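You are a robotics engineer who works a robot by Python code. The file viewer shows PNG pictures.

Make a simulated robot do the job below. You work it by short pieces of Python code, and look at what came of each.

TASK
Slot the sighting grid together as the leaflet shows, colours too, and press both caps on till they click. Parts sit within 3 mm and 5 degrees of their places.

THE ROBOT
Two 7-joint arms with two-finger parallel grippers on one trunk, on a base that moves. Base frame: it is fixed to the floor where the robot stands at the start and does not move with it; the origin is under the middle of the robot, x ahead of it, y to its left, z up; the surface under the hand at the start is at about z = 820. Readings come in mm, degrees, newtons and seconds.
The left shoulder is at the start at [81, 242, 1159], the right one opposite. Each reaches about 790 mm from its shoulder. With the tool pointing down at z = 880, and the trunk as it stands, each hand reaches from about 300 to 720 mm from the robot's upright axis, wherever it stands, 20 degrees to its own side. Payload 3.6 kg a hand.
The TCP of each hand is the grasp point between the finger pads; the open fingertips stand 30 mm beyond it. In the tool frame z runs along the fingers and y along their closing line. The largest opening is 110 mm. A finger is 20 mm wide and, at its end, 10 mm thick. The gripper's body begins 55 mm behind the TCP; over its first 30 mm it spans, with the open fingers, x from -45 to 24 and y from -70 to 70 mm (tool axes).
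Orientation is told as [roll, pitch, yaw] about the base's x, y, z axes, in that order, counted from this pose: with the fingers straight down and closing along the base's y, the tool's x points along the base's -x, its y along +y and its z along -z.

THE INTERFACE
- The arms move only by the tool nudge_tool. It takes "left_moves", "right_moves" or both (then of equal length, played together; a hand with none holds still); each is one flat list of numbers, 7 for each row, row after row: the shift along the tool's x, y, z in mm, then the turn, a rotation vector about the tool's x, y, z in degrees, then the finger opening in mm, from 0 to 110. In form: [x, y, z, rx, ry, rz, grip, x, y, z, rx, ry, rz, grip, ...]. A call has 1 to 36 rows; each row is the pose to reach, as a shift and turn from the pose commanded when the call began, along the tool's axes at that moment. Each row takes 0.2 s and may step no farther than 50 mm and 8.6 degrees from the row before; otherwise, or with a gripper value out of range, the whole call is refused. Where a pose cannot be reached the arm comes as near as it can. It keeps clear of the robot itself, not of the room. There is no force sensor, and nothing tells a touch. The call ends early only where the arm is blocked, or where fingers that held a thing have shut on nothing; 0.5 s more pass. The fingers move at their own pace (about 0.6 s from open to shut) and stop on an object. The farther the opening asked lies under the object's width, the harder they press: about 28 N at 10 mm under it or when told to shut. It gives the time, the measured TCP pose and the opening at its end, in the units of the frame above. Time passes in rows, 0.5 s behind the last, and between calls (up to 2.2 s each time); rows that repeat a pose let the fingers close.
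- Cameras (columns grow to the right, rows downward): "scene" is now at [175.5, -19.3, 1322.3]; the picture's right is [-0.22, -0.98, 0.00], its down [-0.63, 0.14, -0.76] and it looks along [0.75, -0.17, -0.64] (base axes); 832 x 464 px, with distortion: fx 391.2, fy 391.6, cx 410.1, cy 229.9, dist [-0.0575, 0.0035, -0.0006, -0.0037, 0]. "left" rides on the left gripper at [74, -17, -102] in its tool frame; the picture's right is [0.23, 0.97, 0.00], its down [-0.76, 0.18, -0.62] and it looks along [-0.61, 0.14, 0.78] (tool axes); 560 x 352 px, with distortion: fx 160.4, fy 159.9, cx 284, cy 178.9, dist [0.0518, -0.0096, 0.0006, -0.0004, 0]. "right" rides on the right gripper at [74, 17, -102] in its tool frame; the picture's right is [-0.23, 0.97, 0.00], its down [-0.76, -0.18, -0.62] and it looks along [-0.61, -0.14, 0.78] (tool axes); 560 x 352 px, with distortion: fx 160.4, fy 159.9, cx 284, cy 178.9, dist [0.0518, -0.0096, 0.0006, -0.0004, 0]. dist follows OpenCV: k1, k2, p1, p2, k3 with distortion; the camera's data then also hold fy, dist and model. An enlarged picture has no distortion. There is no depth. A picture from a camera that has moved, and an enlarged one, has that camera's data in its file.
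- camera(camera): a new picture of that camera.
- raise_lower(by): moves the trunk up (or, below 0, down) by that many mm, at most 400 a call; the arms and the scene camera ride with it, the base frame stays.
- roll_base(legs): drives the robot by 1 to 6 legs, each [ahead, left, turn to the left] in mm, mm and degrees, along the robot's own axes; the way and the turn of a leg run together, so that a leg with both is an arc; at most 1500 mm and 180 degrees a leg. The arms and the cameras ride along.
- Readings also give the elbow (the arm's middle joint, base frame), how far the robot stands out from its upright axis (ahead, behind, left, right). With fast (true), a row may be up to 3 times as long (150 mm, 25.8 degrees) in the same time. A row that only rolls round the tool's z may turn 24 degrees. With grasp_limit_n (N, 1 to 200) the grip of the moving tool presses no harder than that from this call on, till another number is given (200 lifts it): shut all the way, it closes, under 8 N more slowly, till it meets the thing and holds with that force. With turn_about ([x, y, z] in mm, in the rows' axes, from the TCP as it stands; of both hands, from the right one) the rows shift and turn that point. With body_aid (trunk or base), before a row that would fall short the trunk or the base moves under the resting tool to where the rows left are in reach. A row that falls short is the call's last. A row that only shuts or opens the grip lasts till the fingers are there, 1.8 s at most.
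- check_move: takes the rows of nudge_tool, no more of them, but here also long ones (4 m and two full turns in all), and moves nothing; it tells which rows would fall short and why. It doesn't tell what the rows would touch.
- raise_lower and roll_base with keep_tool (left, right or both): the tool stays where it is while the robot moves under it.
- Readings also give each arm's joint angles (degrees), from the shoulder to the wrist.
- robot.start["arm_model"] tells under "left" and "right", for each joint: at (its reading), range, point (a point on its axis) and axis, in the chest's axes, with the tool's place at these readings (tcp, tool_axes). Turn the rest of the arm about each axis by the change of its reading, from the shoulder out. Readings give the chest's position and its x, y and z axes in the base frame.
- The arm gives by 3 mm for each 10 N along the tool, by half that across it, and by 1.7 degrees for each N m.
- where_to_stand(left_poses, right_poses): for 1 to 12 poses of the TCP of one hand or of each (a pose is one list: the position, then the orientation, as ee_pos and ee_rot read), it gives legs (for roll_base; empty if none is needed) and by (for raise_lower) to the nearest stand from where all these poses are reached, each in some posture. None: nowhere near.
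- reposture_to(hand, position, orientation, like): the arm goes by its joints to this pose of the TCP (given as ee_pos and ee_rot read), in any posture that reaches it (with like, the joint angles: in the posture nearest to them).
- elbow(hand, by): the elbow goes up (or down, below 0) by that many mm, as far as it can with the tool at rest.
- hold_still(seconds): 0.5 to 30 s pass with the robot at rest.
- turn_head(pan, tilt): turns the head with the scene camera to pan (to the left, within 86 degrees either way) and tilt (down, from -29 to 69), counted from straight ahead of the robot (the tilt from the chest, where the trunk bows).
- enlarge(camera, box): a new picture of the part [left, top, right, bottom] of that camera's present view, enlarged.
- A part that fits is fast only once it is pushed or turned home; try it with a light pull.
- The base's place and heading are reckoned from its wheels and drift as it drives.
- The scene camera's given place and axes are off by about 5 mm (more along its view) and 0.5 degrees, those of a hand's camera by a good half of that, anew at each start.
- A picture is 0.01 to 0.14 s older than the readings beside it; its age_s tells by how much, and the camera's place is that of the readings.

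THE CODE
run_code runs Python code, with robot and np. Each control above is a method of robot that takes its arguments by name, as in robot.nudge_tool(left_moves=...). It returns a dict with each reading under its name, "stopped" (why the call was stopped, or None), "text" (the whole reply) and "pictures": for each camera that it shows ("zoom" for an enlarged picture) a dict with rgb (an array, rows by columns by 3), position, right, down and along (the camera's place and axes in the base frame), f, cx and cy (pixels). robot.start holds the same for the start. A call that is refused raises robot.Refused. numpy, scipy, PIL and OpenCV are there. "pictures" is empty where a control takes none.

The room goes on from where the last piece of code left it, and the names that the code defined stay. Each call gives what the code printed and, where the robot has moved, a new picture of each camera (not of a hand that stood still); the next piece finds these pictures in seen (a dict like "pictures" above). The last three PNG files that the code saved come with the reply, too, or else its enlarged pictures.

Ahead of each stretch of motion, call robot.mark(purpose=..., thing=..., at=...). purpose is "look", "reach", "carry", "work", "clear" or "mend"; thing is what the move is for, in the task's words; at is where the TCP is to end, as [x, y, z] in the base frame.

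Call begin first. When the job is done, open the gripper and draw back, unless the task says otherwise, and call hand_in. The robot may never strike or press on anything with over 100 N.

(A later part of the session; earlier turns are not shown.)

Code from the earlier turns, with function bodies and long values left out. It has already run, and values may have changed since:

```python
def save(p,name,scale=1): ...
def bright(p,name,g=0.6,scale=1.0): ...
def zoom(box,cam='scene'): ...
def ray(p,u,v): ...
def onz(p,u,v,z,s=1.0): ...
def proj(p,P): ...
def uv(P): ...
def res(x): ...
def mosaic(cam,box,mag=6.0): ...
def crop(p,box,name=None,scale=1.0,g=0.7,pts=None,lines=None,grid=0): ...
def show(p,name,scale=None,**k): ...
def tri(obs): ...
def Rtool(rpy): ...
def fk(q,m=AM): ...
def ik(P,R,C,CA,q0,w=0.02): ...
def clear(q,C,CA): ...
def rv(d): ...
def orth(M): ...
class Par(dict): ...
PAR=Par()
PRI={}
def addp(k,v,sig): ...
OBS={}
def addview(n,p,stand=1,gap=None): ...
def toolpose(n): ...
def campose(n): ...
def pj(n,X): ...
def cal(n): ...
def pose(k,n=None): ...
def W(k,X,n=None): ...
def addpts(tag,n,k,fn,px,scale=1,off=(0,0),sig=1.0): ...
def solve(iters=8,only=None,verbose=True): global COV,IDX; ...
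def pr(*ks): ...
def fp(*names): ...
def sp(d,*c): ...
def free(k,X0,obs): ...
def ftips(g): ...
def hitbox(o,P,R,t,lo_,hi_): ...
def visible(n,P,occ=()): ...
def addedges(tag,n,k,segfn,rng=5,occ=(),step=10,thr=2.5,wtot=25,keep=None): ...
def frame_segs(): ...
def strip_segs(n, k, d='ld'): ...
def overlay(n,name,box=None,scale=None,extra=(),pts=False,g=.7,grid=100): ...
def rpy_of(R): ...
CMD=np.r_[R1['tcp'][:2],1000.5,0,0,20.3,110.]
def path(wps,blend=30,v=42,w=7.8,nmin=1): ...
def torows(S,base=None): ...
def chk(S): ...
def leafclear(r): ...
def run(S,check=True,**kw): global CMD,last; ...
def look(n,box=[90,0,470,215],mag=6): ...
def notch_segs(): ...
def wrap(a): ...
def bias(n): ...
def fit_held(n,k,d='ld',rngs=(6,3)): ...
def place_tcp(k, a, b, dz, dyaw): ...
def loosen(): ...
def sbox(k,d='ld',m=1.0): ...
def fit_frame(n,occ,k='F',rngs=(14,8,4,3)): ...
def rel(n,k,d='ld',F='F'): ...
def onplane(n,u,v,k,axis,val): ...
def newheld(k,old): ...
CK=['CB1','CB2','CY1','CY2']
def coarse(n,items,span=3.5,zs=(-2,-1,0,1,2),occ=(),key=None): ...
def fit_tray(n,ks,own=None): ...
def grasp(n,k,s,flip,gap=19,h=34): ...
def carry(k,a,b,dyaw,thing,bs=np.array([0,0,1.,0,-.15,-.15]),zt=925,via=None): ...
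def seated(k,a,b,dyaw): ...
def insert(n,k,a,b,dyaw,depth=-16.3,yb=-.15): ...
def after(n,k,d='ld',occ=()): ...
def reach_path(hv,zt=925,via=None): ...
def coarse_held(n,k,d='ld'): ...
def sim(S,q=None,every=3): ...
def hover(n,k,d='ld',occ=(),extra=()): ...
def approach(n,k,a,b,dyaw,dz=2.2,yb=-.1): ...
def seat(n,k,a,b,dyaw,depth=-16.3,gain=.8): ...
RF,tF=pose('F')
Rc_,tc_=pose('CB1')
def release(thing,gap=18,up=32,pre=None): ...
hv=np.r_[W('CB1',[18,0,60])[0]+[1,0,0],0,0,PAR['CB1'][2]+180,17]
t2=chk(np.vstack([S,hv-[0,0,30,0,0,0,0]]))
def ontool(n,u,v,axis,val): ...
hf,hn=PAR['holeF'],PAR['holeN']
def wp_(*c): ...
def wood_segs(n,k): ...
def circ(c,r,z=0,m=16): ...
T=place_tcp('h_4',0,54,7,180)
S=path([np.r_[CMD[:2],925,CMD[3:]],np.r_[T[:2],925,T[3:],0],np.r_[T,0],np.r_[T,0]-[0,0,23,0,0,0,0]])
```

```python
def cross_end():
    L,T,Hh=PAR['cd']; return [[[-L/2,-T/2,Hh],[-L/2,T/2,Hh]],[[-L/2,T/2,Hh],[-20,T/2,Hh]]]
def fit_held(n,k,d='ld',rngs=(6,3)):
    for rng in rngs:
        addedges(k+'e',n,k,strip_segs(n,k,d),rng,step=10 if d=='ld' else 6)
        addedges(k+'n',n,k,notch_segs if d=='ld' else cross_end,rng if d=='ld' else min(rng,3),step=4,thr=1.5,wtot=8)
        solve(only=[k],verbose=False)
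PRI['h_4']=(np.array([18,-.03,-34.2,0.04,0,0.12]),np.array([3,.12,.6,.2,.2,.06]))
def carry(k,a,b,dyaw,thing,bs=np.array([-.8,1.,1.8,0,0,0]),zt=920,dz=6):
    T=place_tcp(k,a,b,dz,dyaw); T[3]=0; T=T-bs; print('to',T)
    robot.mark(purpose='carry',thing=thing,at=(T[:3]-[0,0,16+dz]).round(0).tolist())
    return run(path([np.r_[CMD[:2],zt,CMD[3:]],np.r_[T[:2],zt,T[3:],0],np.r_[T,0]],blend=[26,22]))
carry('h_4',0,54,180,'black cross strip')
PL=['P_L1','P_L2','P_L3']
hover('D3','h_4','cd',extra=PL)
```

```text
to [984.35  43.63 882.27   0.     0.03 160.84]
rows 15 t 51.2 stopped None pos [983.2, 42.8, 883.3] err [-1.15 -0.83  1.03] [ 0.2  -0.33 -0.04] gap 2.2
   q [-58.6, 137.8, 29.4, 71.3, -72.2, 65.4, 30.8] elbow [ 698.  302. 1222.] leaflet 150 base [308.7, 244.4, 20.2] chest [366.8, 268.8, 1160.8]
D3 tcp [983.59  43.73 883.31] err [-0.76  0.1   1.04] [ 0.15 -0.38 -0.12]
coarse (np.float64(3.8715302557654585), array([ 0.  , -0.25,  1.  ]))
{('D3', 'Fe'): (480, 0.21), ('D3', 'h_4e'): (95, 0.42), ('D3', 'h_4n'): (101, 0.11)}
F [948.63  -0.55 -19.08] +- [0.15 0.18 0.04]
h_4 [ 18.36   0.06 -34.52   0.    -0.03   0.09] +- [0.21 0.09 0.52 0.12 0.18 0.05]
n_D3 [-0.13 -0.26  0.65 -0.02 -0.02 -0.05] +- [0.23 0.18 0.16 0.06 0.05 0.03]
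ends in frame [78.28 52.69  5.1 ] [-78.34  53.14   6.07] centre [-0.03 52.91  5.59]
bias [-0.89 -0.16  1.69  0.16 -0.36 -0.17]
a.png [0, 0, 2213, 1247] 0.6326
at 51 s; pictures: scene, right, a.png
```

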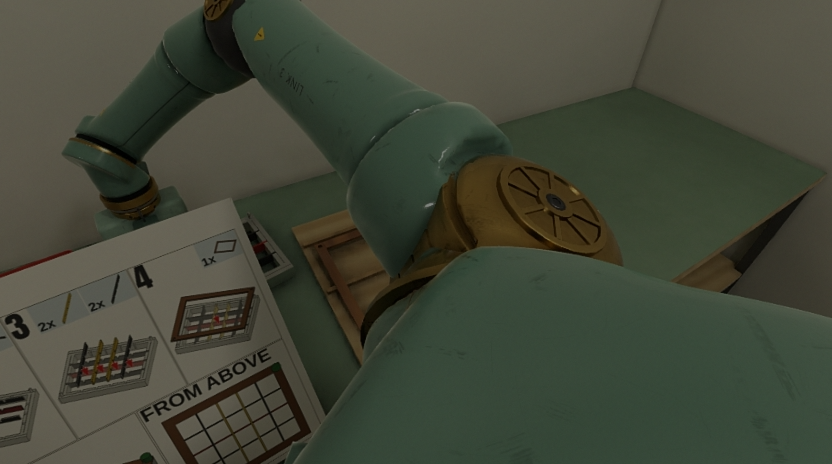

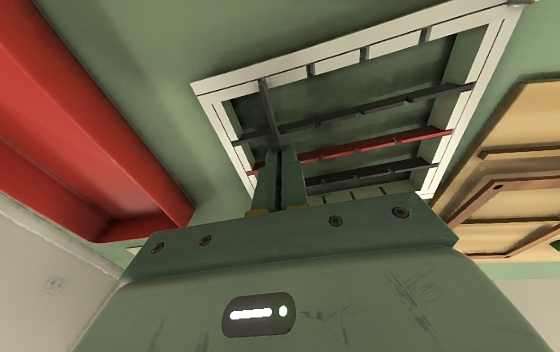

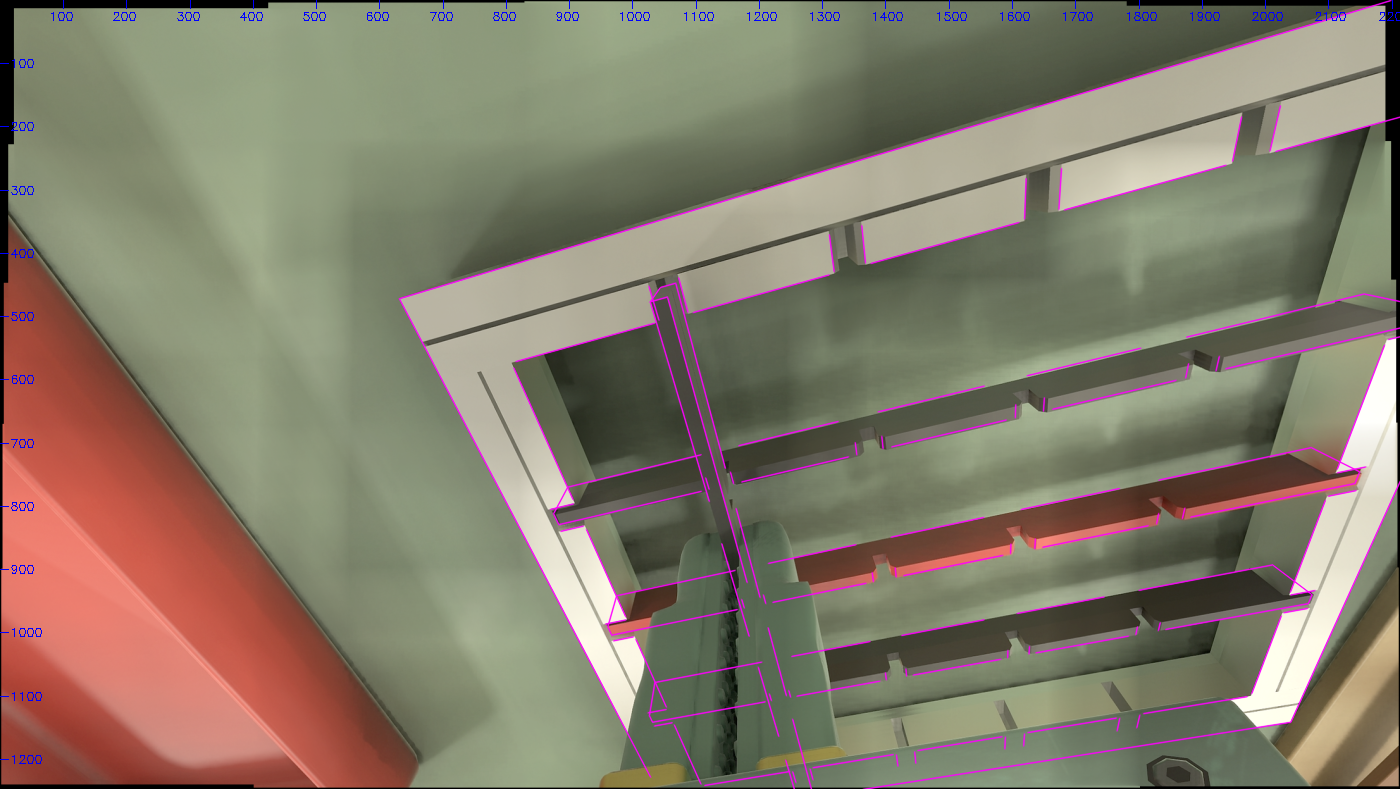

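```python
def check_seated(n,ks,occ=()):
    RF,tF=pose('F')
    for k in ks:
        d='ld' if 'L' in k else 'cd'
        walls=[('F',[-88,90,-22],[88,106,-.5]),('F',[-88,-106,-22],[88,-90,-.5]),('F',[72,-106,-22],[88,106,-.5]),('F',[-88,-106,-22],[-72,106,-.5])]
        for rng in(5,3):
            addedges(k+'e',n,k,strip_segs(n,k,d),rng,occ=list(occ)+walls,thr=1.5)
            if d=='ld': addedges(k+'n',n,k,notch_segs,rng,occ=occ,step=4,thr=1.,wtot=8)
            solve(only=[k],verbose=False)
        print(k,end=' '); rel(n,k,d)
        for t in(k+'e',k+'n'): OBS.pop((n,t),None)
check_seated('D3',PL,[sbox('h_4','cd')])
insert('D3','h_4',0,53.9,180,yb=-.1); after('D4','h_4','cd')
```

```text
P_L1 ends in frame [ 35.75 -97.   -16.24] [ 35.7   95.81 -16.7 ] centre [ 35.72  -0.59 -16.47]
P_L2 ends in frame [ -0.13 -96.48 -16.25] [  0.34  96.33 -16.58] centre [  0.11  -0.08 -16.41]
P_L3 ends in frame [-36.05 -96.91 -16.18] [-35.81  95.9  -16.32] centre [-35.93  -0.5  -16.25]
shift [ 0.13  0.95 -2.97 -0.16  0.35  0.13]
rows 7 t 52.9 stopped None pos [983.0, 43.2, 862.3] err [-1.48 -1.38  1.8 ] [ 0.16  0.02 -0.07] gap 2.2
   q [-61.4, 138.2, 29.6, 70.9, -71.9, 62.0, 32.4] elbow [ 701.  308. 1213.] leaflet 143 base [308.7, 244.4, 20.2] chest [367.4, 267.3, 1162.0]
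D4 tcp [982.73  44.86 862.56] err [-1.75  0.28  2.06] [ 0.17  0.04 -0.19]
coarse (np.float64(3.84194682576424), array([ 0.25, -0.5 ,  1.  ]))
{('D4', 'Fe'): (413, 0.28), ('D4', 'h_4be'): (75, 0.59), ('D4', 'h_4bn'): (98, 1.25)}
h_4 [ 18.36   0.06 -34.52   0.    -0.03   0.09] +- 
h_4b [ 18.21   0.1  -34.02  -0.05   0.23   0.06] +- [0.22 0.16 1.16 0.17 0.64 0.12]
n_D4 [ 0.31 -0.6   0.62  0.02  0.   -0.01] +- [0.03 0.05 0.09 0.06 0.06 0.02]
ends in frame [ 78.21  53.41 -14.06] [-78.4   53.69 -15.81] centre [ -0.1   53.55 -14.94]
[-1.45 -0.32  2.68  0.16  0.03 -0.21]
a.png [0, 0, 1827, 1247] 0.7663
at 53 s; pictures: scene, right, a.png
```

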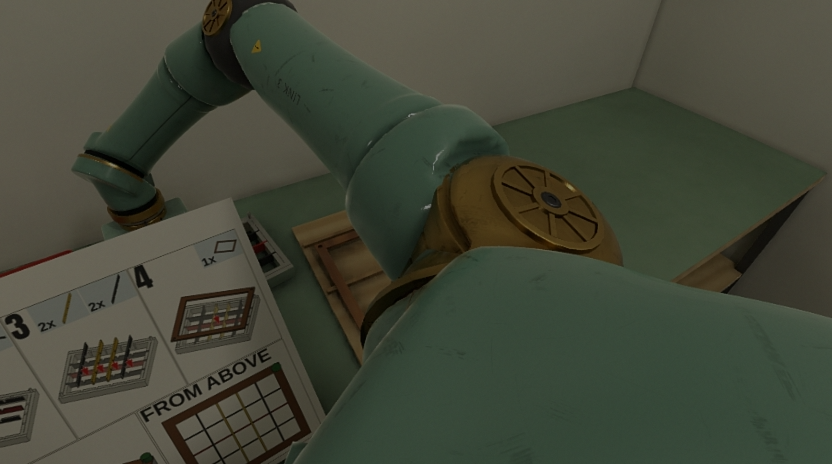

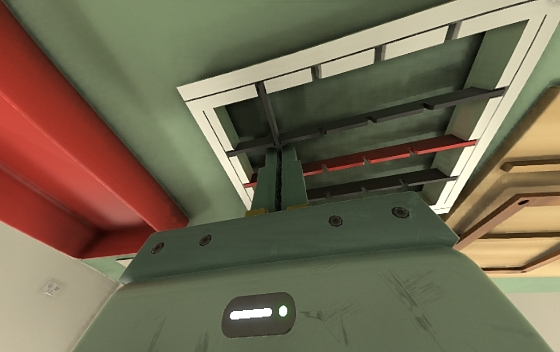

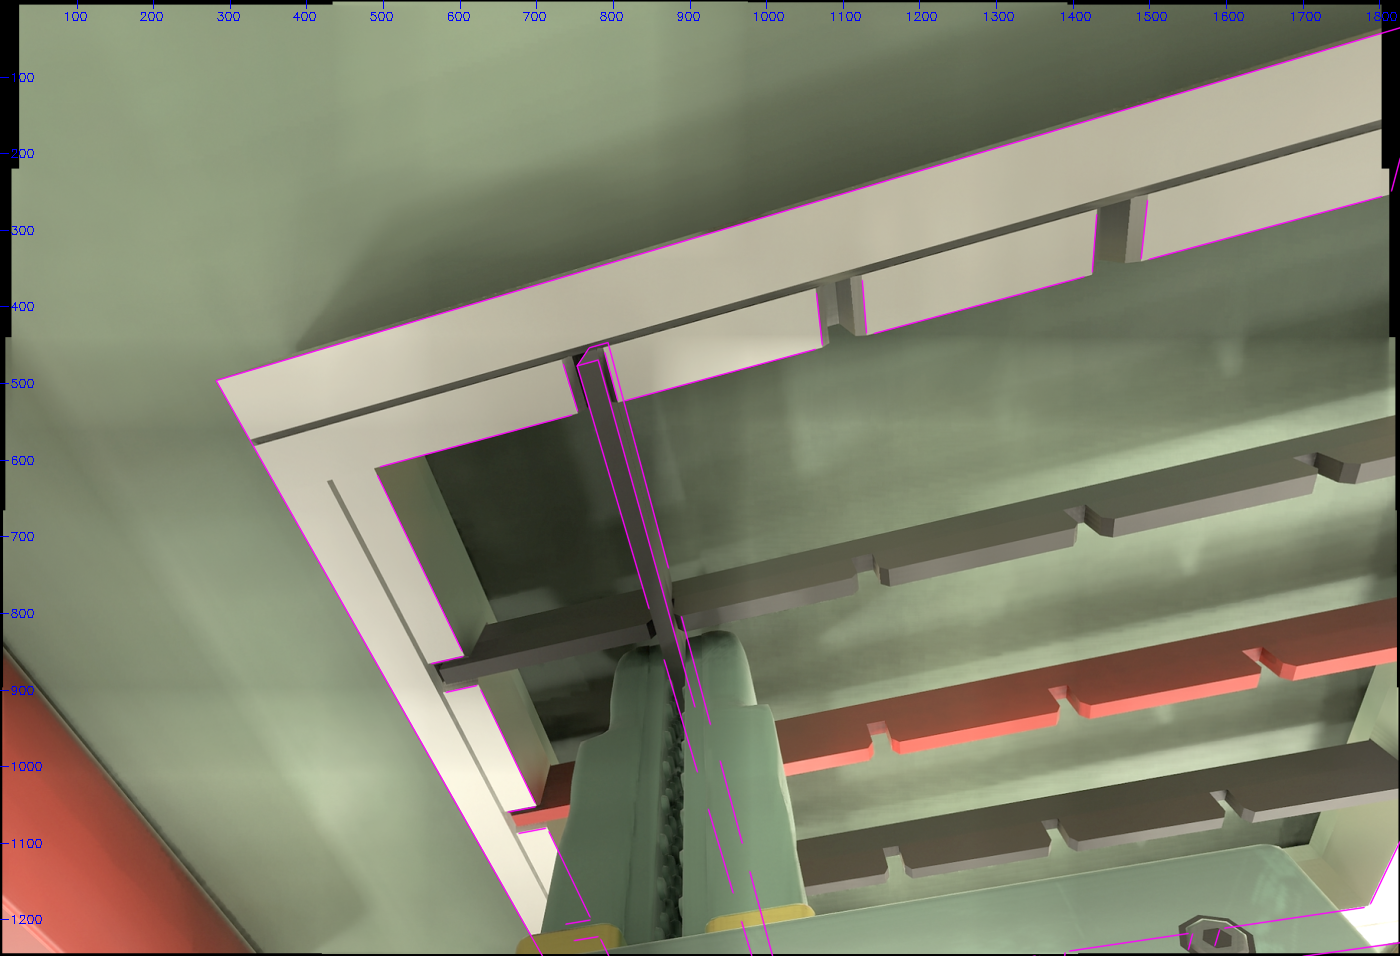

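```python
seated('P_C1',0,54,180)
release('black cross strip',gap=15,pre=np.array([0,.2,-.6]))
def goto_cross(k,n,thing,others):
    hv=np.r_[W(k,[18,0,58])[0]+[1,-.8,0],0,0,PAR[k][2]+180,15]
    S=reach_path(hv,zt=920); t2=chk(np.vstack([S,hv-[0,0,27,0,0,0,0]])); assert t2.startswith('every row'),t2
    robot.mark(purpose='reach',thing=thing,at=(hv[:3]-[0,0,24]).round(0).tolist())
    run(S)
    look(n,[120,0,440,215]); fit_tray(n,[k]+others); pr(k,'n_'+n); print('bias',bias(n)); overlay(n,'a.png')
goto_cross('CY1','E1','yellow cross strip',['CB2','CY2'])
```

```text
rows 5 t 54.5 stopped None pos [983.5, 43.7, 894.1] err [-0.98 -1.08  2.2 ] [ 0.16 -0.08 -0.17] gap 15.2
   q [-56.4, 137.8, 28.2, 72.8, -72.2, 65.2, 31.5] elbow [ 693.  297. 1232.] leaflet 156 base [308.6, 244.4, 20.2] chest [367.2, 267.2, 1162.0]
rows 15 t 57.8 stopped None pos [678.5, -351.8, 889.1] err [-0.13 -1.91  1.68] [-0.1  -0.1   0.35] gap 15.2
   q [40.2, 121.7, -88.6, 92.5, -64.1, 49.3, -10.7] elbow [ 553.   20. 1280.] leaflet 302 base [308.7, 244.4, 20.2] chest [366.3, 268.2, 1164.0]
E1 tcp [ 675.57 -351.29  889.16] err [-3.06 -1.4   1.74] [-0.07 -0.18  0.36]
coarse (np.float64(3.011085995028908), array([2.  , 0.75, 0.  ]))
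{('E1', 'CY1e'): (84, 1.23), ('E1', 'CB2e'): (56, 0.62), ('E1', 'CY2e'): (111, 0.32)}
CY1 [ 661.5  -340.75  -28.64] +- [0.2  0.21 0.05]
n_E1 [ 1.31  0.68  0.01  0.02 -0.05 -0.05] +- [0.2  0.18 0.18 0.06 0.06 0.04]
bias [-1.75 -0.72  1.75 -0.11 -0.15  0.31]
a.png [0, 0, 1883, 1247] 0.7435
at 58 s; pictures: scene, right, a.png
```

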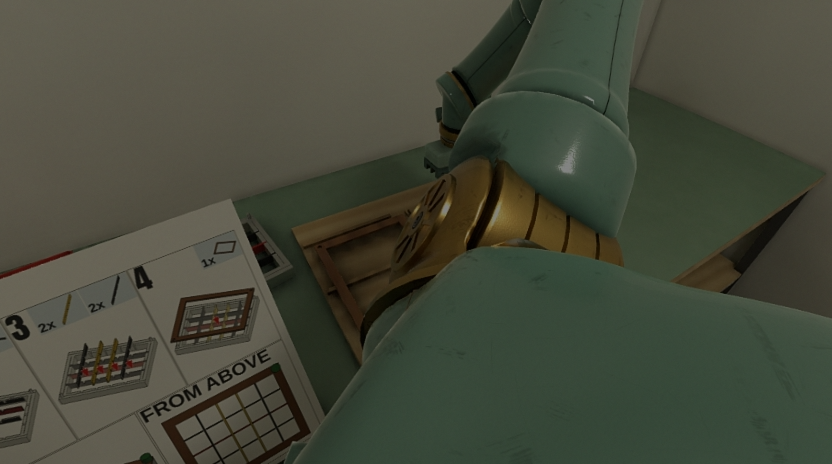

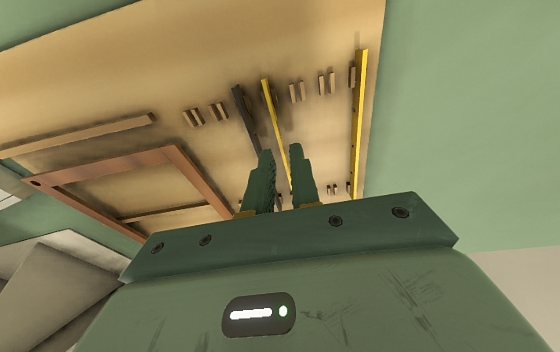

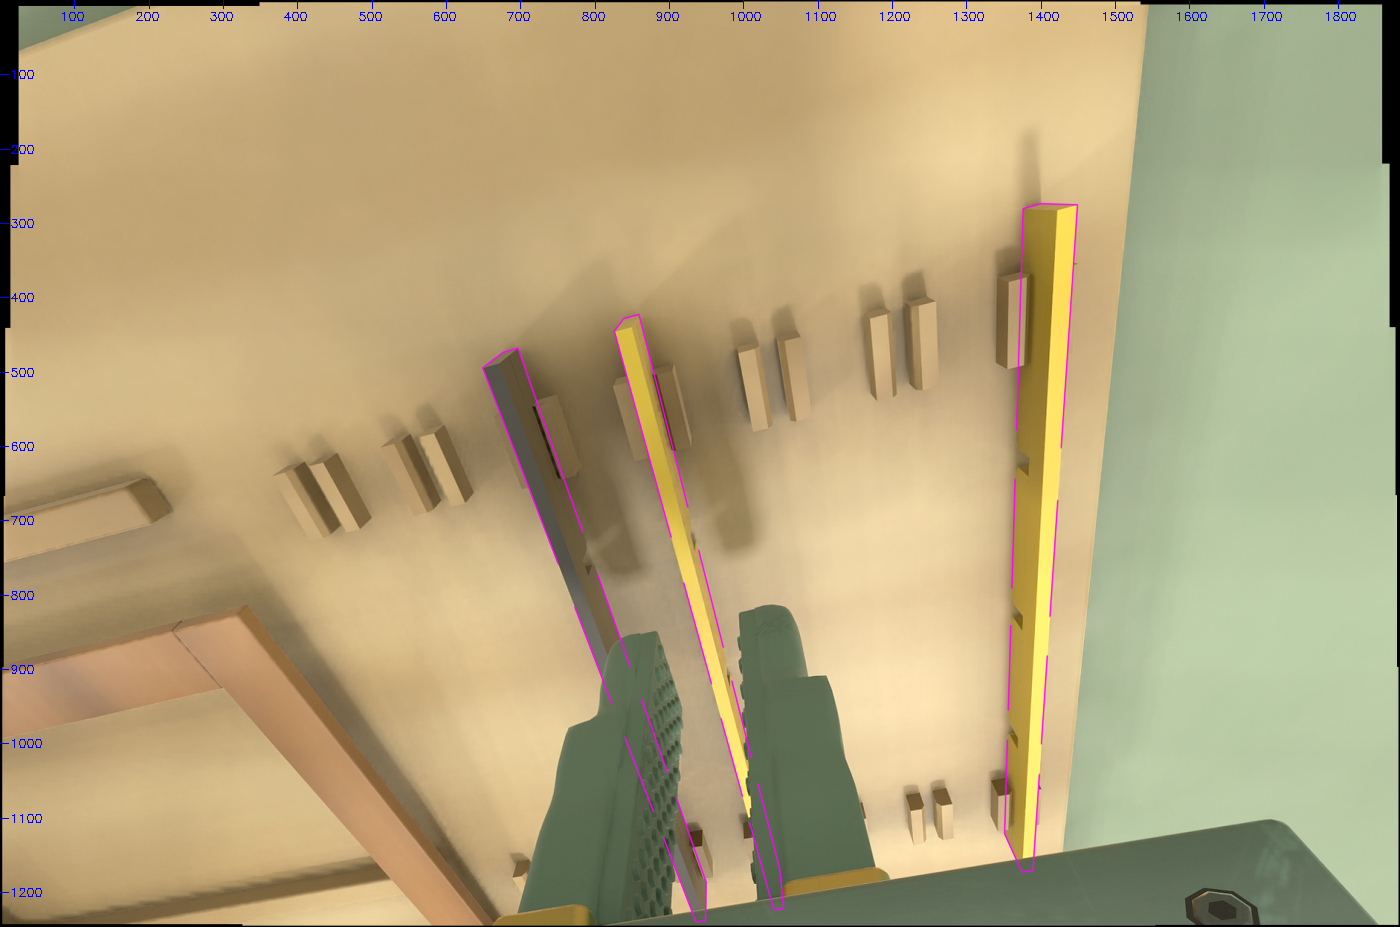

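```python
def take_cross(n,k,h,b,thing,n2,n3,extra,bs=np.array([-1,0,1.9,0.1,-.15,-.1])):
    e=0.5*(bias(n)[5]+.05); PAR['n_'+n][5]-=e; grasp(n,k,18,180,gap=15); PAR['n_'+n][5]+=e
    look(n2,[225,30,330,170]); addp(h,[18,-.03,-34.2,0.04,0,0.11],[3,.12,.6,.2,.2,.06]); coarse_held(n2,h,'cd'); fit_held(n2,h,'cd',rngs=(4,3)); pr(h)
    overlay(n2,'b.png',scale=.8)
    for t in [t for t in OBS if t[0]==n2]: del OBS[t]
    carry(h,0,b,180,thing,bs=bs)
    hover(n3,h,'cd',extra=extra)
take_cross('E1','CY1','h_5',18,'yellow cross strip','E2','E3',['P_C1'])
check_seated('E3',PL+['P_C1'],[sbox('h_5','cd')])
```

```text
grasp [ 679.05 -348.66  861.85    0.11    0.15  151.23]
rows 5 t 59.4 stopped None pos [677.9, -348.6, 864.4] err [-1.15  0.06  2.55] [ 0.09  0.25 -0.03] gap 2.0
   q [40.1, 118.7, -90.7, 92.0, -64.0, 45.0, -7.9] elbow [ 564.   21. 1268.] leaflet 302 base [308.6, 244.4, 20.2] chest [366.3, 268.1, 1164.0]
E2 tcp [ 677.11 -349.39  865.03] err [-1.95 -0.73  3.18] [ 0.02  0.18 -0.1 ]
held shift (np.float32(2.2901483), np.float64(-0.4000000000000128))
h_5 [ 17.66   0.01 -34.42  -0.14  -0.03   0.1 ] +- [0.09 0.07 0.48 0.12 0.18 0.05]
b.png [0, 0, 634, 817] 0.8
to [972.14  10.53 882.72  -0.1    0.18 160.9 ]
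rows 15 t 62.8 stopped None pos [969.6, 11.0, 883.9] err [-2.54  0.47  1.18] [ 0.   -0.08 -0.3 ] gap 2.0
   q [-55.6, 132.0, 28.3, 76.0, -76.3, 64.8, 31.0] elbow [ 699.  269. 1226.] leaflet 158 base [308.6, 244.4, 20.2] chest [366.7, 268.1, 1161.6]
E3 tcp [971.36  10.68 884.06] err [-0.78  0.15  1.34] [ 0.07 -0.15 -0.34]
coarse (np.float64(3.8678969825661738), array([-1.25,  0.25,  1.  ]))
{('E3', 'Fe'): (589, 0.22), ('E3', 'h_5e'): (111, 0.12), ('E3', 'h_5n'): (103, 0.17)}
F [948.77  -0.67 -19.12] +- [0.13 0.16 0.03]
h_5 [ 17.83   0.02 -34.3    0.04  -0.03   0.08] +- [0.2  0.08 0.51 0.12 0.18 0.05]
n_E3 [-0.95  0.21  0.69  0.03  0.04  0.01] +- [0.19 0.16 0.14 0.05 0.05 0.03]
ends in frame [77.03 17.81  6.55] [-79.39  18.42   6.66] centre [-1.18 18.12  6.6 ]
bias [-1.73  0.36  2.03  0.06 -0.19 -0.33]
a.png [0, 0, 2213, 1247] 0.6326
P_L1 ends in frame [ 35.23 -95.95 -17.88] [ 34.67  96.92 -19.82] centre [ 34.95   0.48 -18.85]
P_L2 ends in frame [ -0.12 -96.48 -16.26] [ -0.03  96.4  -16.43] centre [ -0.07  -0.04 -16.34]
P_L3 ends in frame [-36.05 -96.9  -16.22] [-35.81  95.98 -16.2 ] centre [-35.93  -0.46 -16.21]
P_C1 ends in frame [ 78.    53.65 -16.3 ] [-78.42  53.7  -16.74] centre [ -0.21  53.67 -16.52]
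at 63 s; pictures: scene, right, b.png, a.png
```

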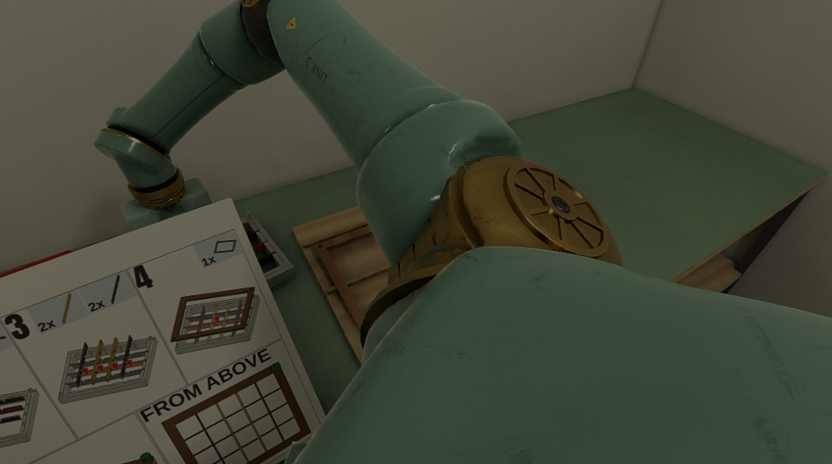

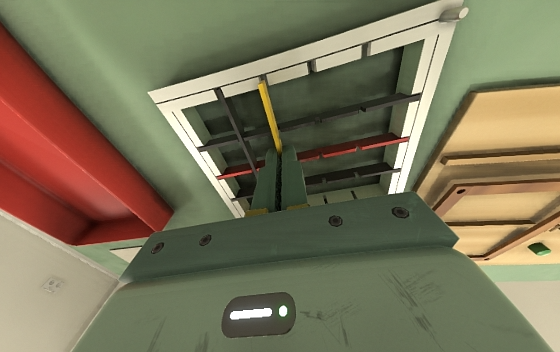

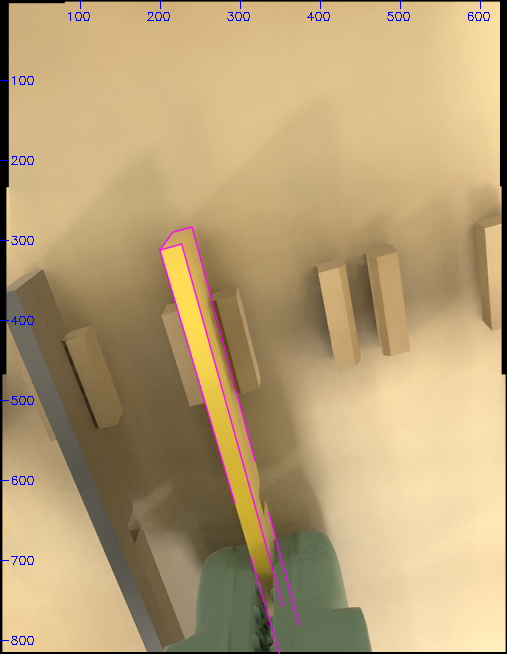

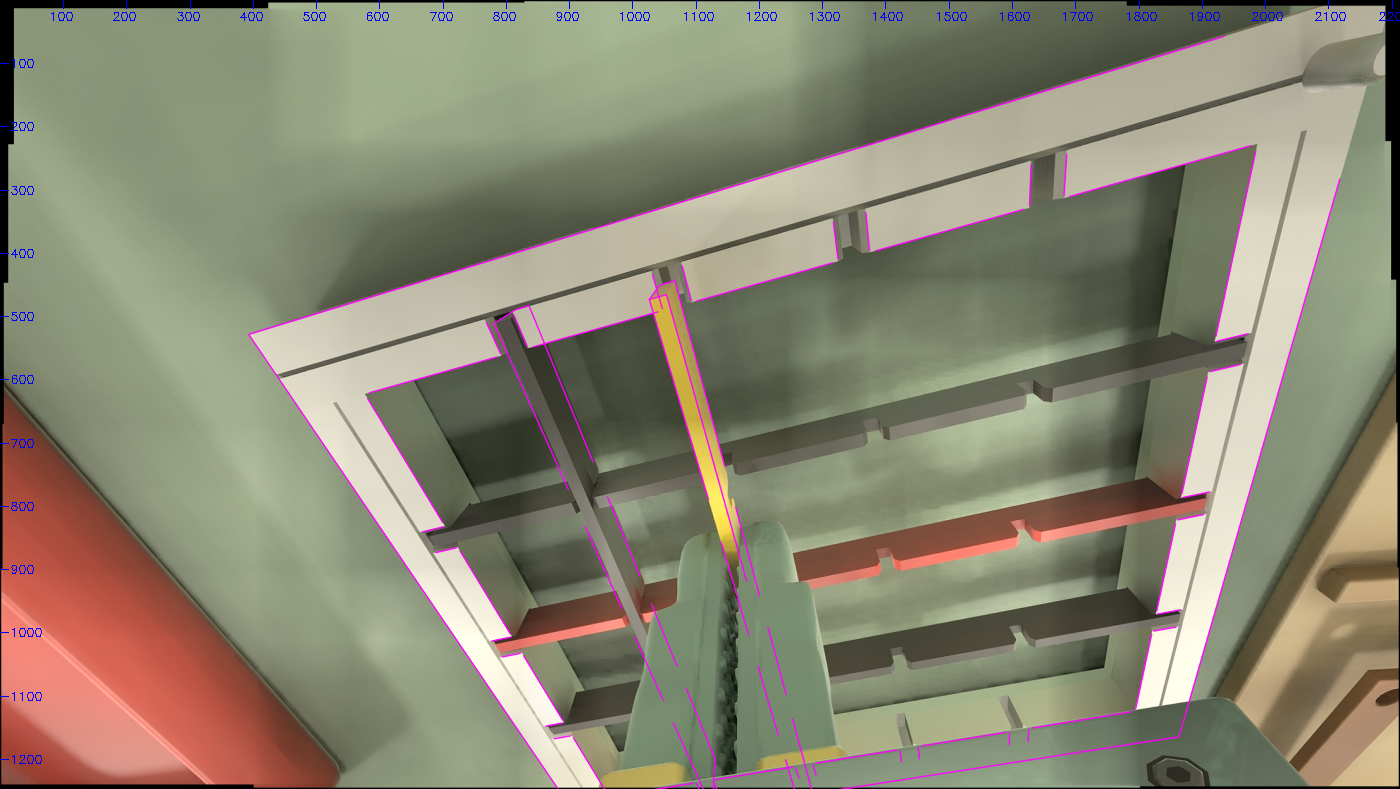

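```python
seated('P_L1',36,0,90)
insert('E3','h_5',0,17.85,180,depth=-16.6,yb=-.2); after('E4','h_5','cd'); rel('E4','h_5','cd');
```

```text
shift [ 1.03 -0.56 -4.09  0.04  0.04  0.16]
rows 7 t 64.7 stopped None pos [972.7, 10.4, 861.9] err [-0.47  0.42  2.37] [-0.14 -0.12 -0.06] gap 2.0
   q [-59.5, 132.5, 29.0, 74.2, -75.2, 62.0, 30.8] elbow [ 702.  274. 1215.] leaflet 151 base [308.7, 244.4, 20.2] chest [366.6, 268.2, 1161.6]
E4 tcp [971.31  10.12 861.31] err [-1.85  0.15  1.78] [ 0.   -0.14 -0.16]
coarse (np.float64(3.8651413758162856), array([ 0.25, -0.25,  1.  ]))
{('E4', 'Fe'): (575, 0.19), ('E4', 'h_5be'): (99, 0.52), ('E4', 'h_5bn'): (103, 0.1)}
h_5 [ 17.83   0.02 -34.3    0.04  -0.03   0.08] +- 
h_5b [ 17.9    0.   -33.75  -0.02  -0.33  -0.07] +- [0.16 0.14 1.1  0.17 0.45 0.1 ]
n_E4 [ 0.32 -0.22  1.08  0.02 -0.01  0.07] +- [0.03 0.06 0.05 0.04 0.05 0.02]
ends in frame [ 78.5   17.5  -15.57] [-77.92  17.47 -14.91] centre [  0.29  17.49 -15.24]
[-1.54 -0.08  2.86 -0.02 -0.13 -0.1 ]
a.png [0, 0, 1827, 1247] 0.7663
ends in frame [ 78.57  17.69 -15.72] [-77.85  17.25 -15.86] centre [  0.36  17.47 -15.79]
at 65 s; pictures: scene, right, a.png
```

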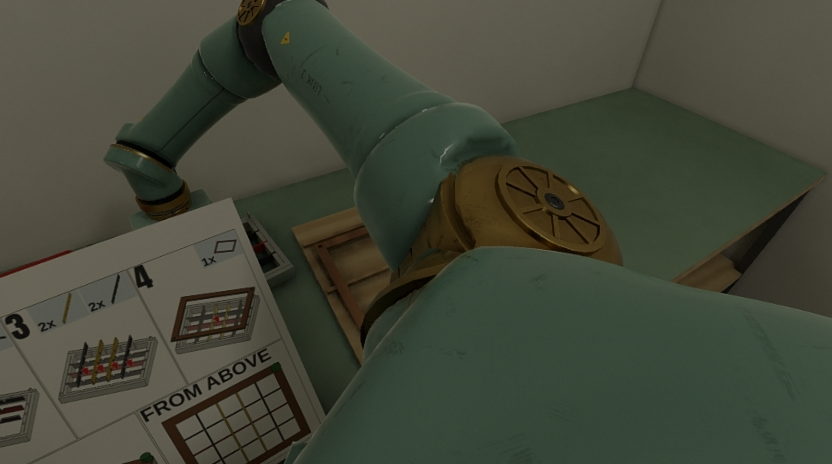

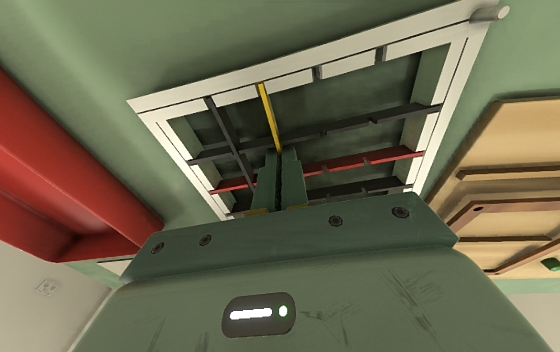

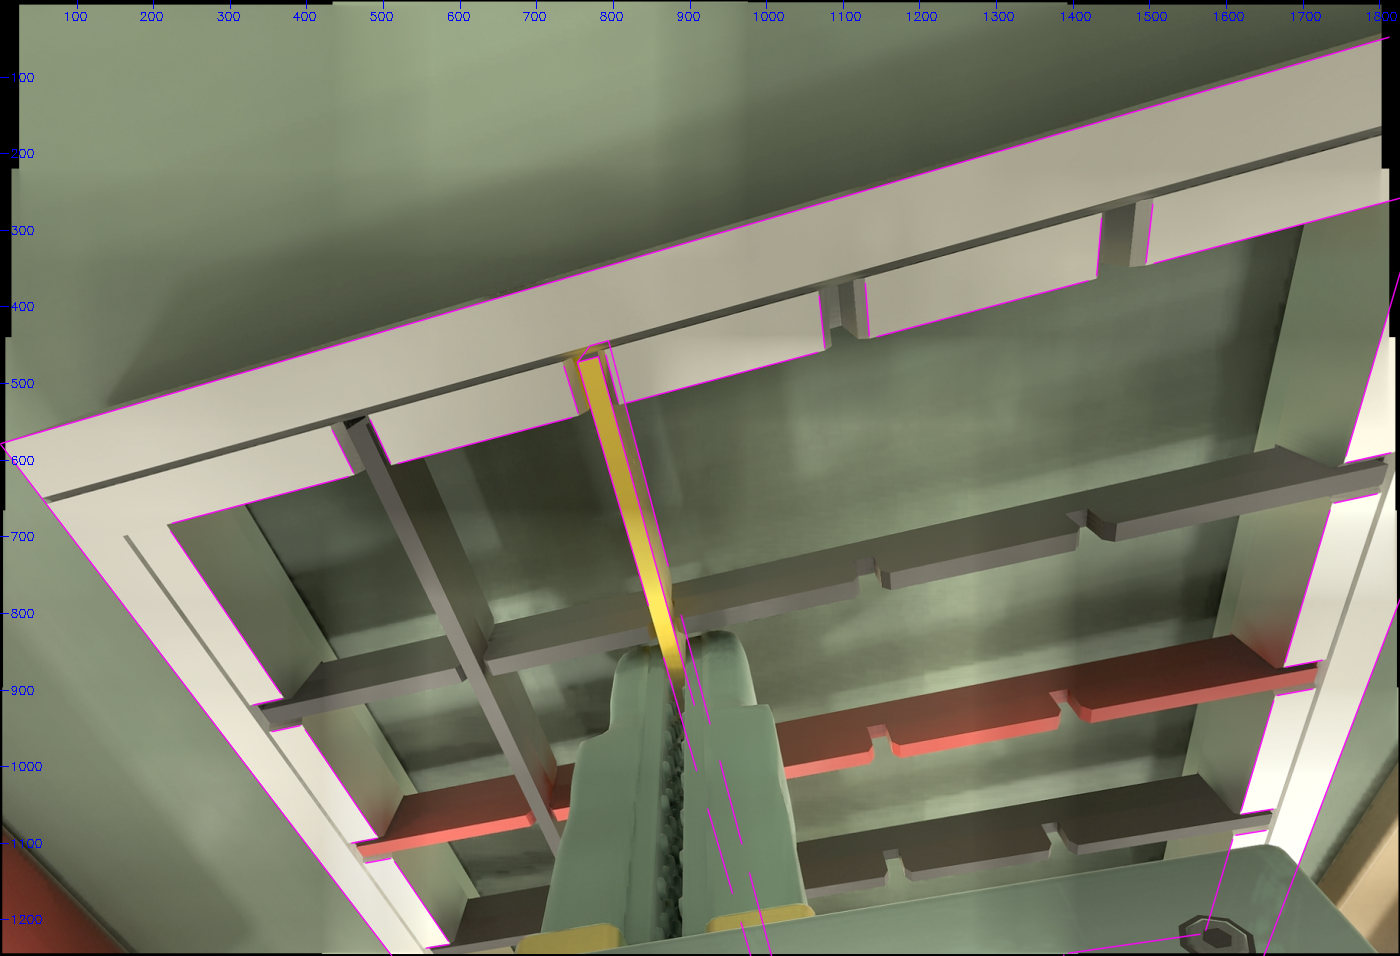

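```python
seated('P_C2',0,18,180)
release('yellow cross strip',gap=15)
goto_cross('CY2','G1','yellow cross strip',['CB2'])
```

```text
rows 4 t 66.2 stopped None pos [972.8, 11.0, 892.1] err [-0.37  1.02  0.57] [-0.14 -0.12 -0.06] gap 15.2
   q [-54.3, 132.2, 27.4, 75.9, -75.6, 65.5, 29.8] elbow [ 694.  265. 1230.] leaflet 161 base [308.6, 244.4, 20.2] chest [366.8, 268.1, 1161.6]
rows 16 t 69.7 stopped None pos [641.2, -416.8, 886.7] err [-1.84 -2.26 -0.65] [0.   0.2  0.33] gap 15.2
   q [49.3, 120.0, -99.6, 78.6, -58.9, 55.4, -28.4] elbow [ 546.    4. 1256.] leaflet 301 base [308.6, 244.4, 20.2] chest [366.4, 267.8, 1161.6]
G1 tcp [ 640.8  -415.42  888.25] err [-2.23 -0.89  0.9 ] [0.02 0.03 0.14]
coarse (np.float64(3.382804232108036), array([ 0.25, -0.75,  0.  ]))
{('G1', 'CY2e'): (88, 1.26), ('G1', 'CB2e'): (98, 0.68)}
CY2 [ 626.14 -404.93  -28.66] +- [0.21 0.2  0.05]
n_G1 [ 0.22 -0.53 -0.11 -0.04 -0.02  0.04] +- [0.2  0.18 0.2  0.06 0.06 0.05]
bias [-2.02 -1.42  0.79  0.04  0.07  0.18]
a.png [0, 0, 1883, 1247] 0.7435
at 70 s; pictures: scene, right, a.png
```

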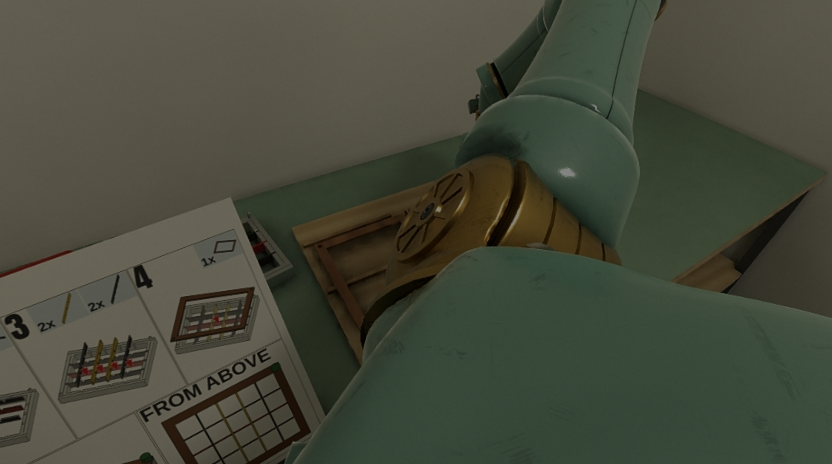

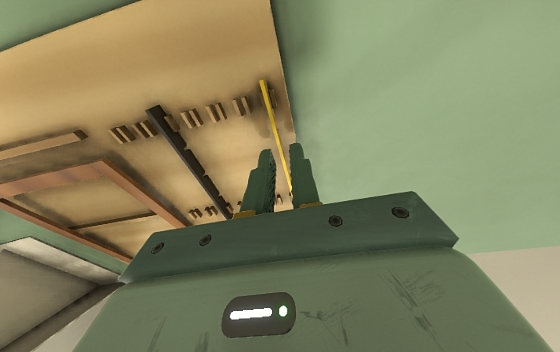

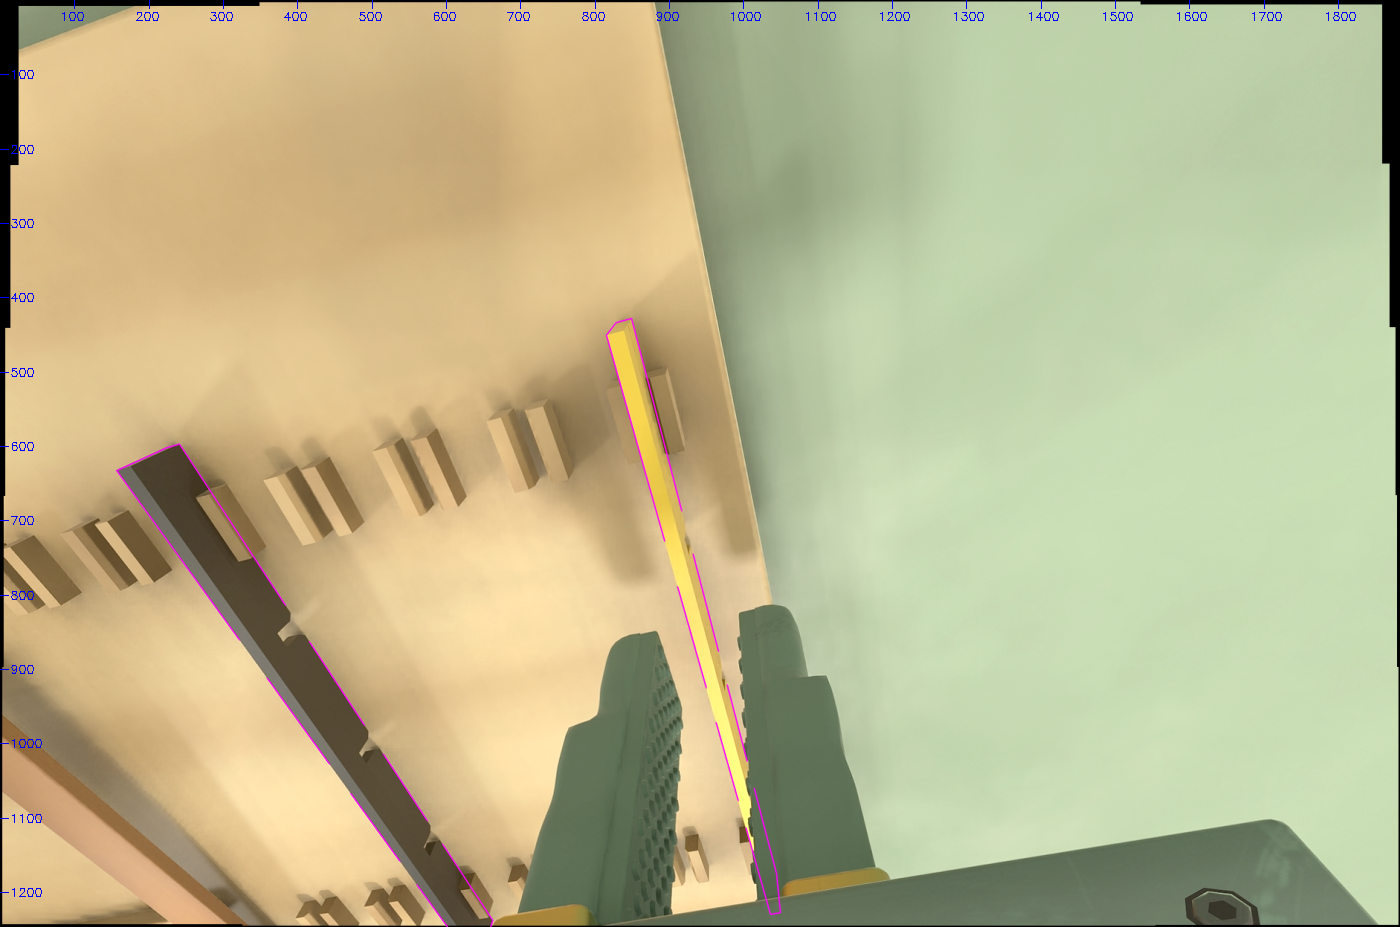

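```python
take_cross('G1','CY2','h_6',-18,'yellow cross strip','G2','G3',['P_C1','P_C2'],bs=np.array([-1.5,0.3,2.0,0.05,-.18,-.25]))
check_seated('G3',['P_C1','P_C2'],[sbox('h_6','cd')])
```

```text
grasp [ 643.95 -412.15  862.6    -0.04   -0.07  151.27]
rows 5 t 71.3 stopped None pos [641.9, -414.2, 863.5] err [-2.05 -2.05  0.9 ] [-0.06 -0.33 -0.07] gap 2.5
   q [50.4, 117.1, -102.6, 77.5, -57.5, 52.7, -27.5] elbow [ 554.    4. 1242.] leaflet 301 base [308.7, 244.4, 20.2] chest [366.5, 267.8, 1161.6]
G2 tcp [ 642.1  -414.15  863.95] err [-1.84 -2.    1.35] [ 0.01 -0.19  0.  ]
held shift (np.float32(2.490292), np.float64(-0.2000000000000135))
h_6 [ 17.77  -0.02 -34.3   -0.1    0.06   0.13] +- [0.09 0.07 0.48 0.12 0.18 0.05]
b.png [0, 0, 634, 817] 0.8
to [961.19 -23.81 882.13  -0.05   0.12 160.99]
rows 16 t 74.9 stopped None pos [961.3, -25.5, 882.8] err [ 0.11 -1.69  0.67] [ 0.05 -0.22 -0.19] gap 2.5
   q [-53.3, 126.8, 26.6, 77.8, -78.9, 65.3, 28.2] elbow [ 703.  238. 1223.] leaflet 169 base [308.6, 244.4, 20.2] chest [366.8, 268.1, 1161.3]
G3 tcp [961.01 -25.51 883.88] err [-0.18 -1.71  1.75] [-0.1  -0.23 -0.17]
coarse (np.float64(3.8461125266171945), array([-0.5 ,  0.25, -1.  ]))
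{('G3', 'Fe'): (535, 0.23), ('G3', 'h_6e'): (110, 0.11), ('G3', 'h_6n'): (102, 0.25)}
F [948.82  -0.67 -19.13] +- [0.13 0.15 0.03]
h_6 [ 17.84   0.02 -34.23   0.06   0.02   0.1 ] +- [0.19 0.08 0.5  0.12 0.18 0.05]
n_G3 [-0.27  0.24 -0.43 -0.05  0.04 -0.05] +- [0.16 0.15 0.14 0.05 0.05 0.03]
ends in frame [ 79.57 -19.27   5.28] [-76.76 -19.26   5.56] centre [  1.4  -19.26   5.42]
bias [-0.45 -1.46  1.32 -0.04 -0.25 -0.22]
a.png [0, 0, 2213, 1247] 0.6326
P_C1 ends in frame [ 77.9   53.73 -16.61] [-78.43  53.62 -16.55] centre [ -0.27  53.68 -16.58]
P_C2 ends in frame [ 78.11  17.66 -16.72] [-78.22  17.62 -16.47] centre [ -0.05  17.64 -16.6 ]
at 75 s; pictures: scene, right, b.png, a.png
```

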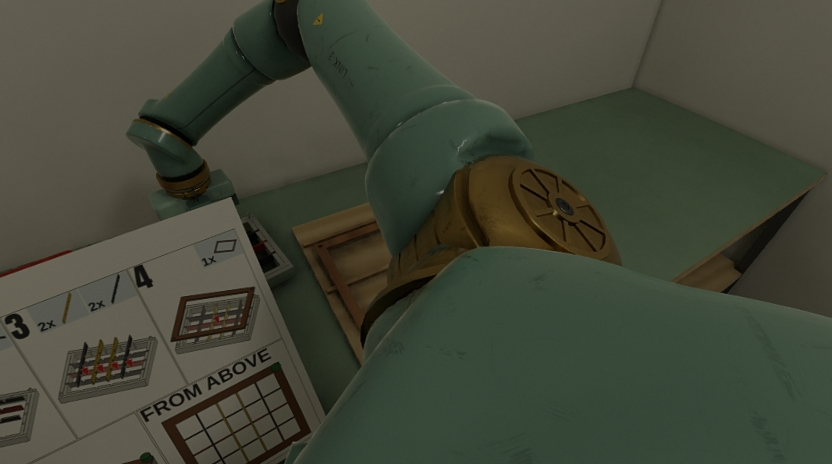

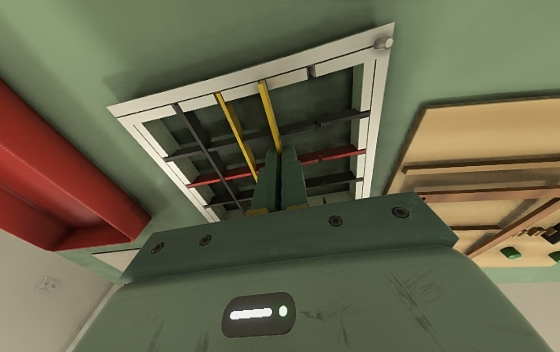

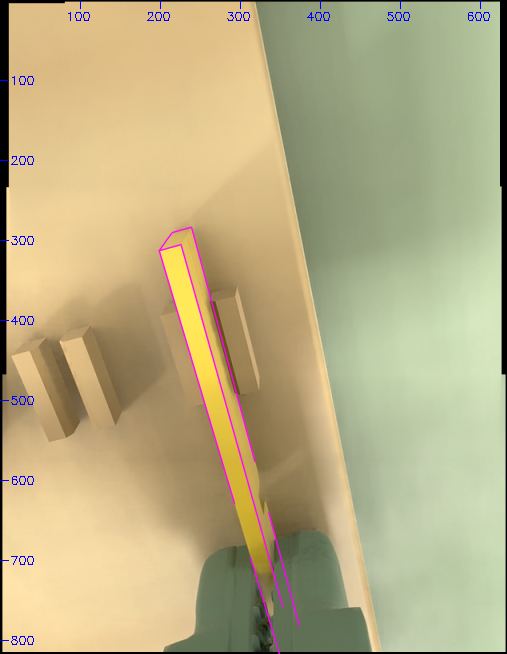

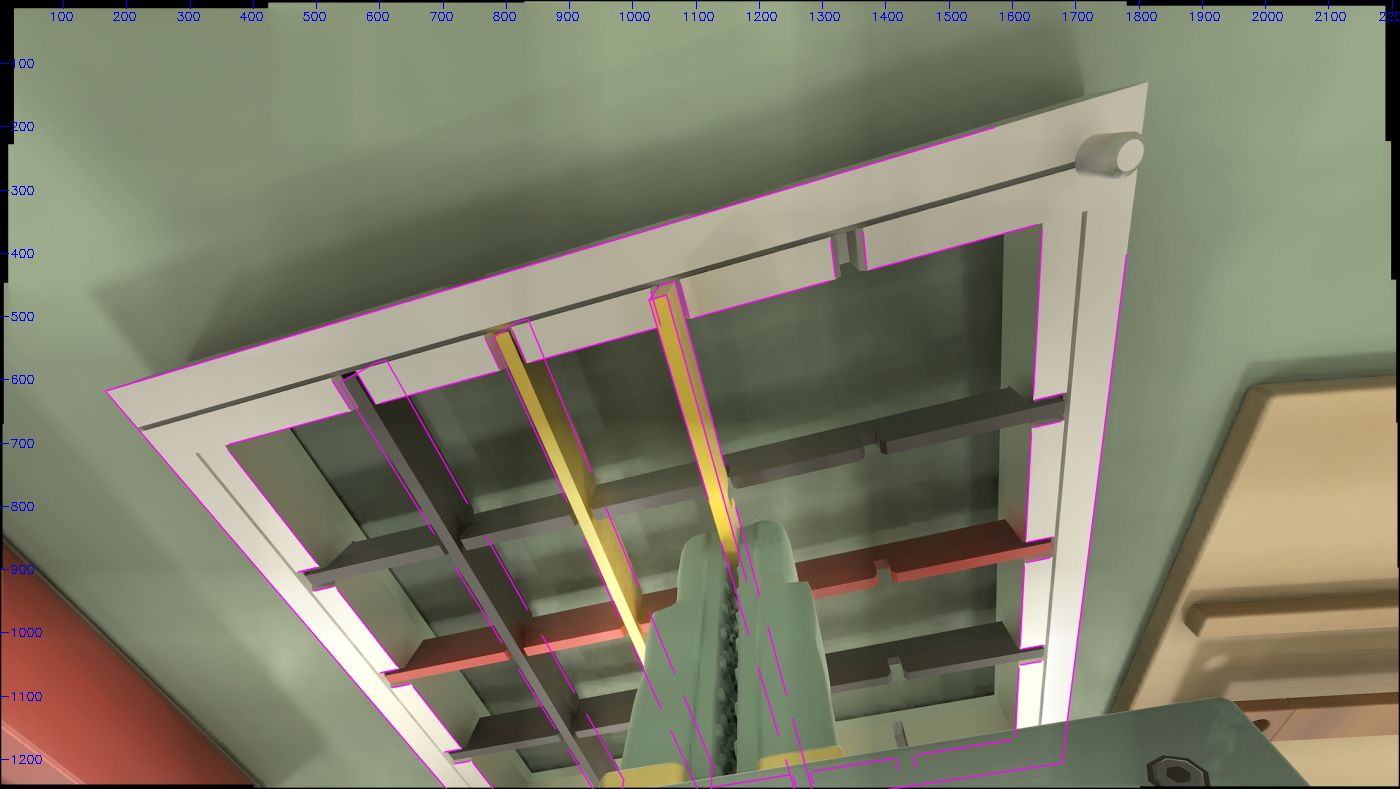

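```python
insert('G3','h_6',0.1,-18.05,180,depth=-16.6,yb=-.15); after('G4','h_6','cd'); rel('G4','h_6','cd');
```

```text
shift [-0.89  1.61 -2.88  0.09  0.1  -0.03]
rows 7 t 76.6 stopped None pos [960.0, -22.7, 864.2] err [-0.3  -0.51  4.05] [-0.14  0.37 -0.06] gap 2.5
   q [-56.1, 127.4, 27.0, 77.6, -78.6, 61.7, 30.3] elbow [ 700.  245. 1216.] leaflet 163 base [308.6, 244.4, 20.2] chest [366.5, 267.1, 1161.9]
G4 tcp [959.36 -23.06 864.38] err [-0.94 -0.87  4.23] [-0.08  0.5  -0.16]
coarse (np.float64(3.8498233391689576), array([0.25, 0.  , 1.  ]))
{('G4', 'Fe'): (513, 0.2), ('G4', 'h_6be'): (107, 0.28), ('G4', 'h_6bn'): (99, 0.1)}
h_6 [ 17.84   0.02 -34.23   0.06   0.02   0.1 ] +- 
h_6b [ 18.25  -0.11 -33.66  -0.02  -2.47  -0.11] +- [0.15 0.15 1.16 0.17 0.77 0.12]
n_G4 [ 0.21 -0.15  0.91 -0.01  0.02  0.02] +- [0.03 0.06 0.05 0.04 0.05 0.02]
ends in frame [ 77.84 -17.86 -14.82] [-78.42 -17.4  -10.04] centre [ -0.29 -17.63 -12.43]
[-0.73 -1.02  5.15 -0.06  0.49 -0.15]
a.png [0, 0, 1827, 1247] 0.7663
ends in frame [ 78.29 -17.71 -11.99] [-78.03 -17.82 -14.01] centre [  0.13 -17.76 -13.  ]
at 77 s; pictures: scene, right, a.png
```

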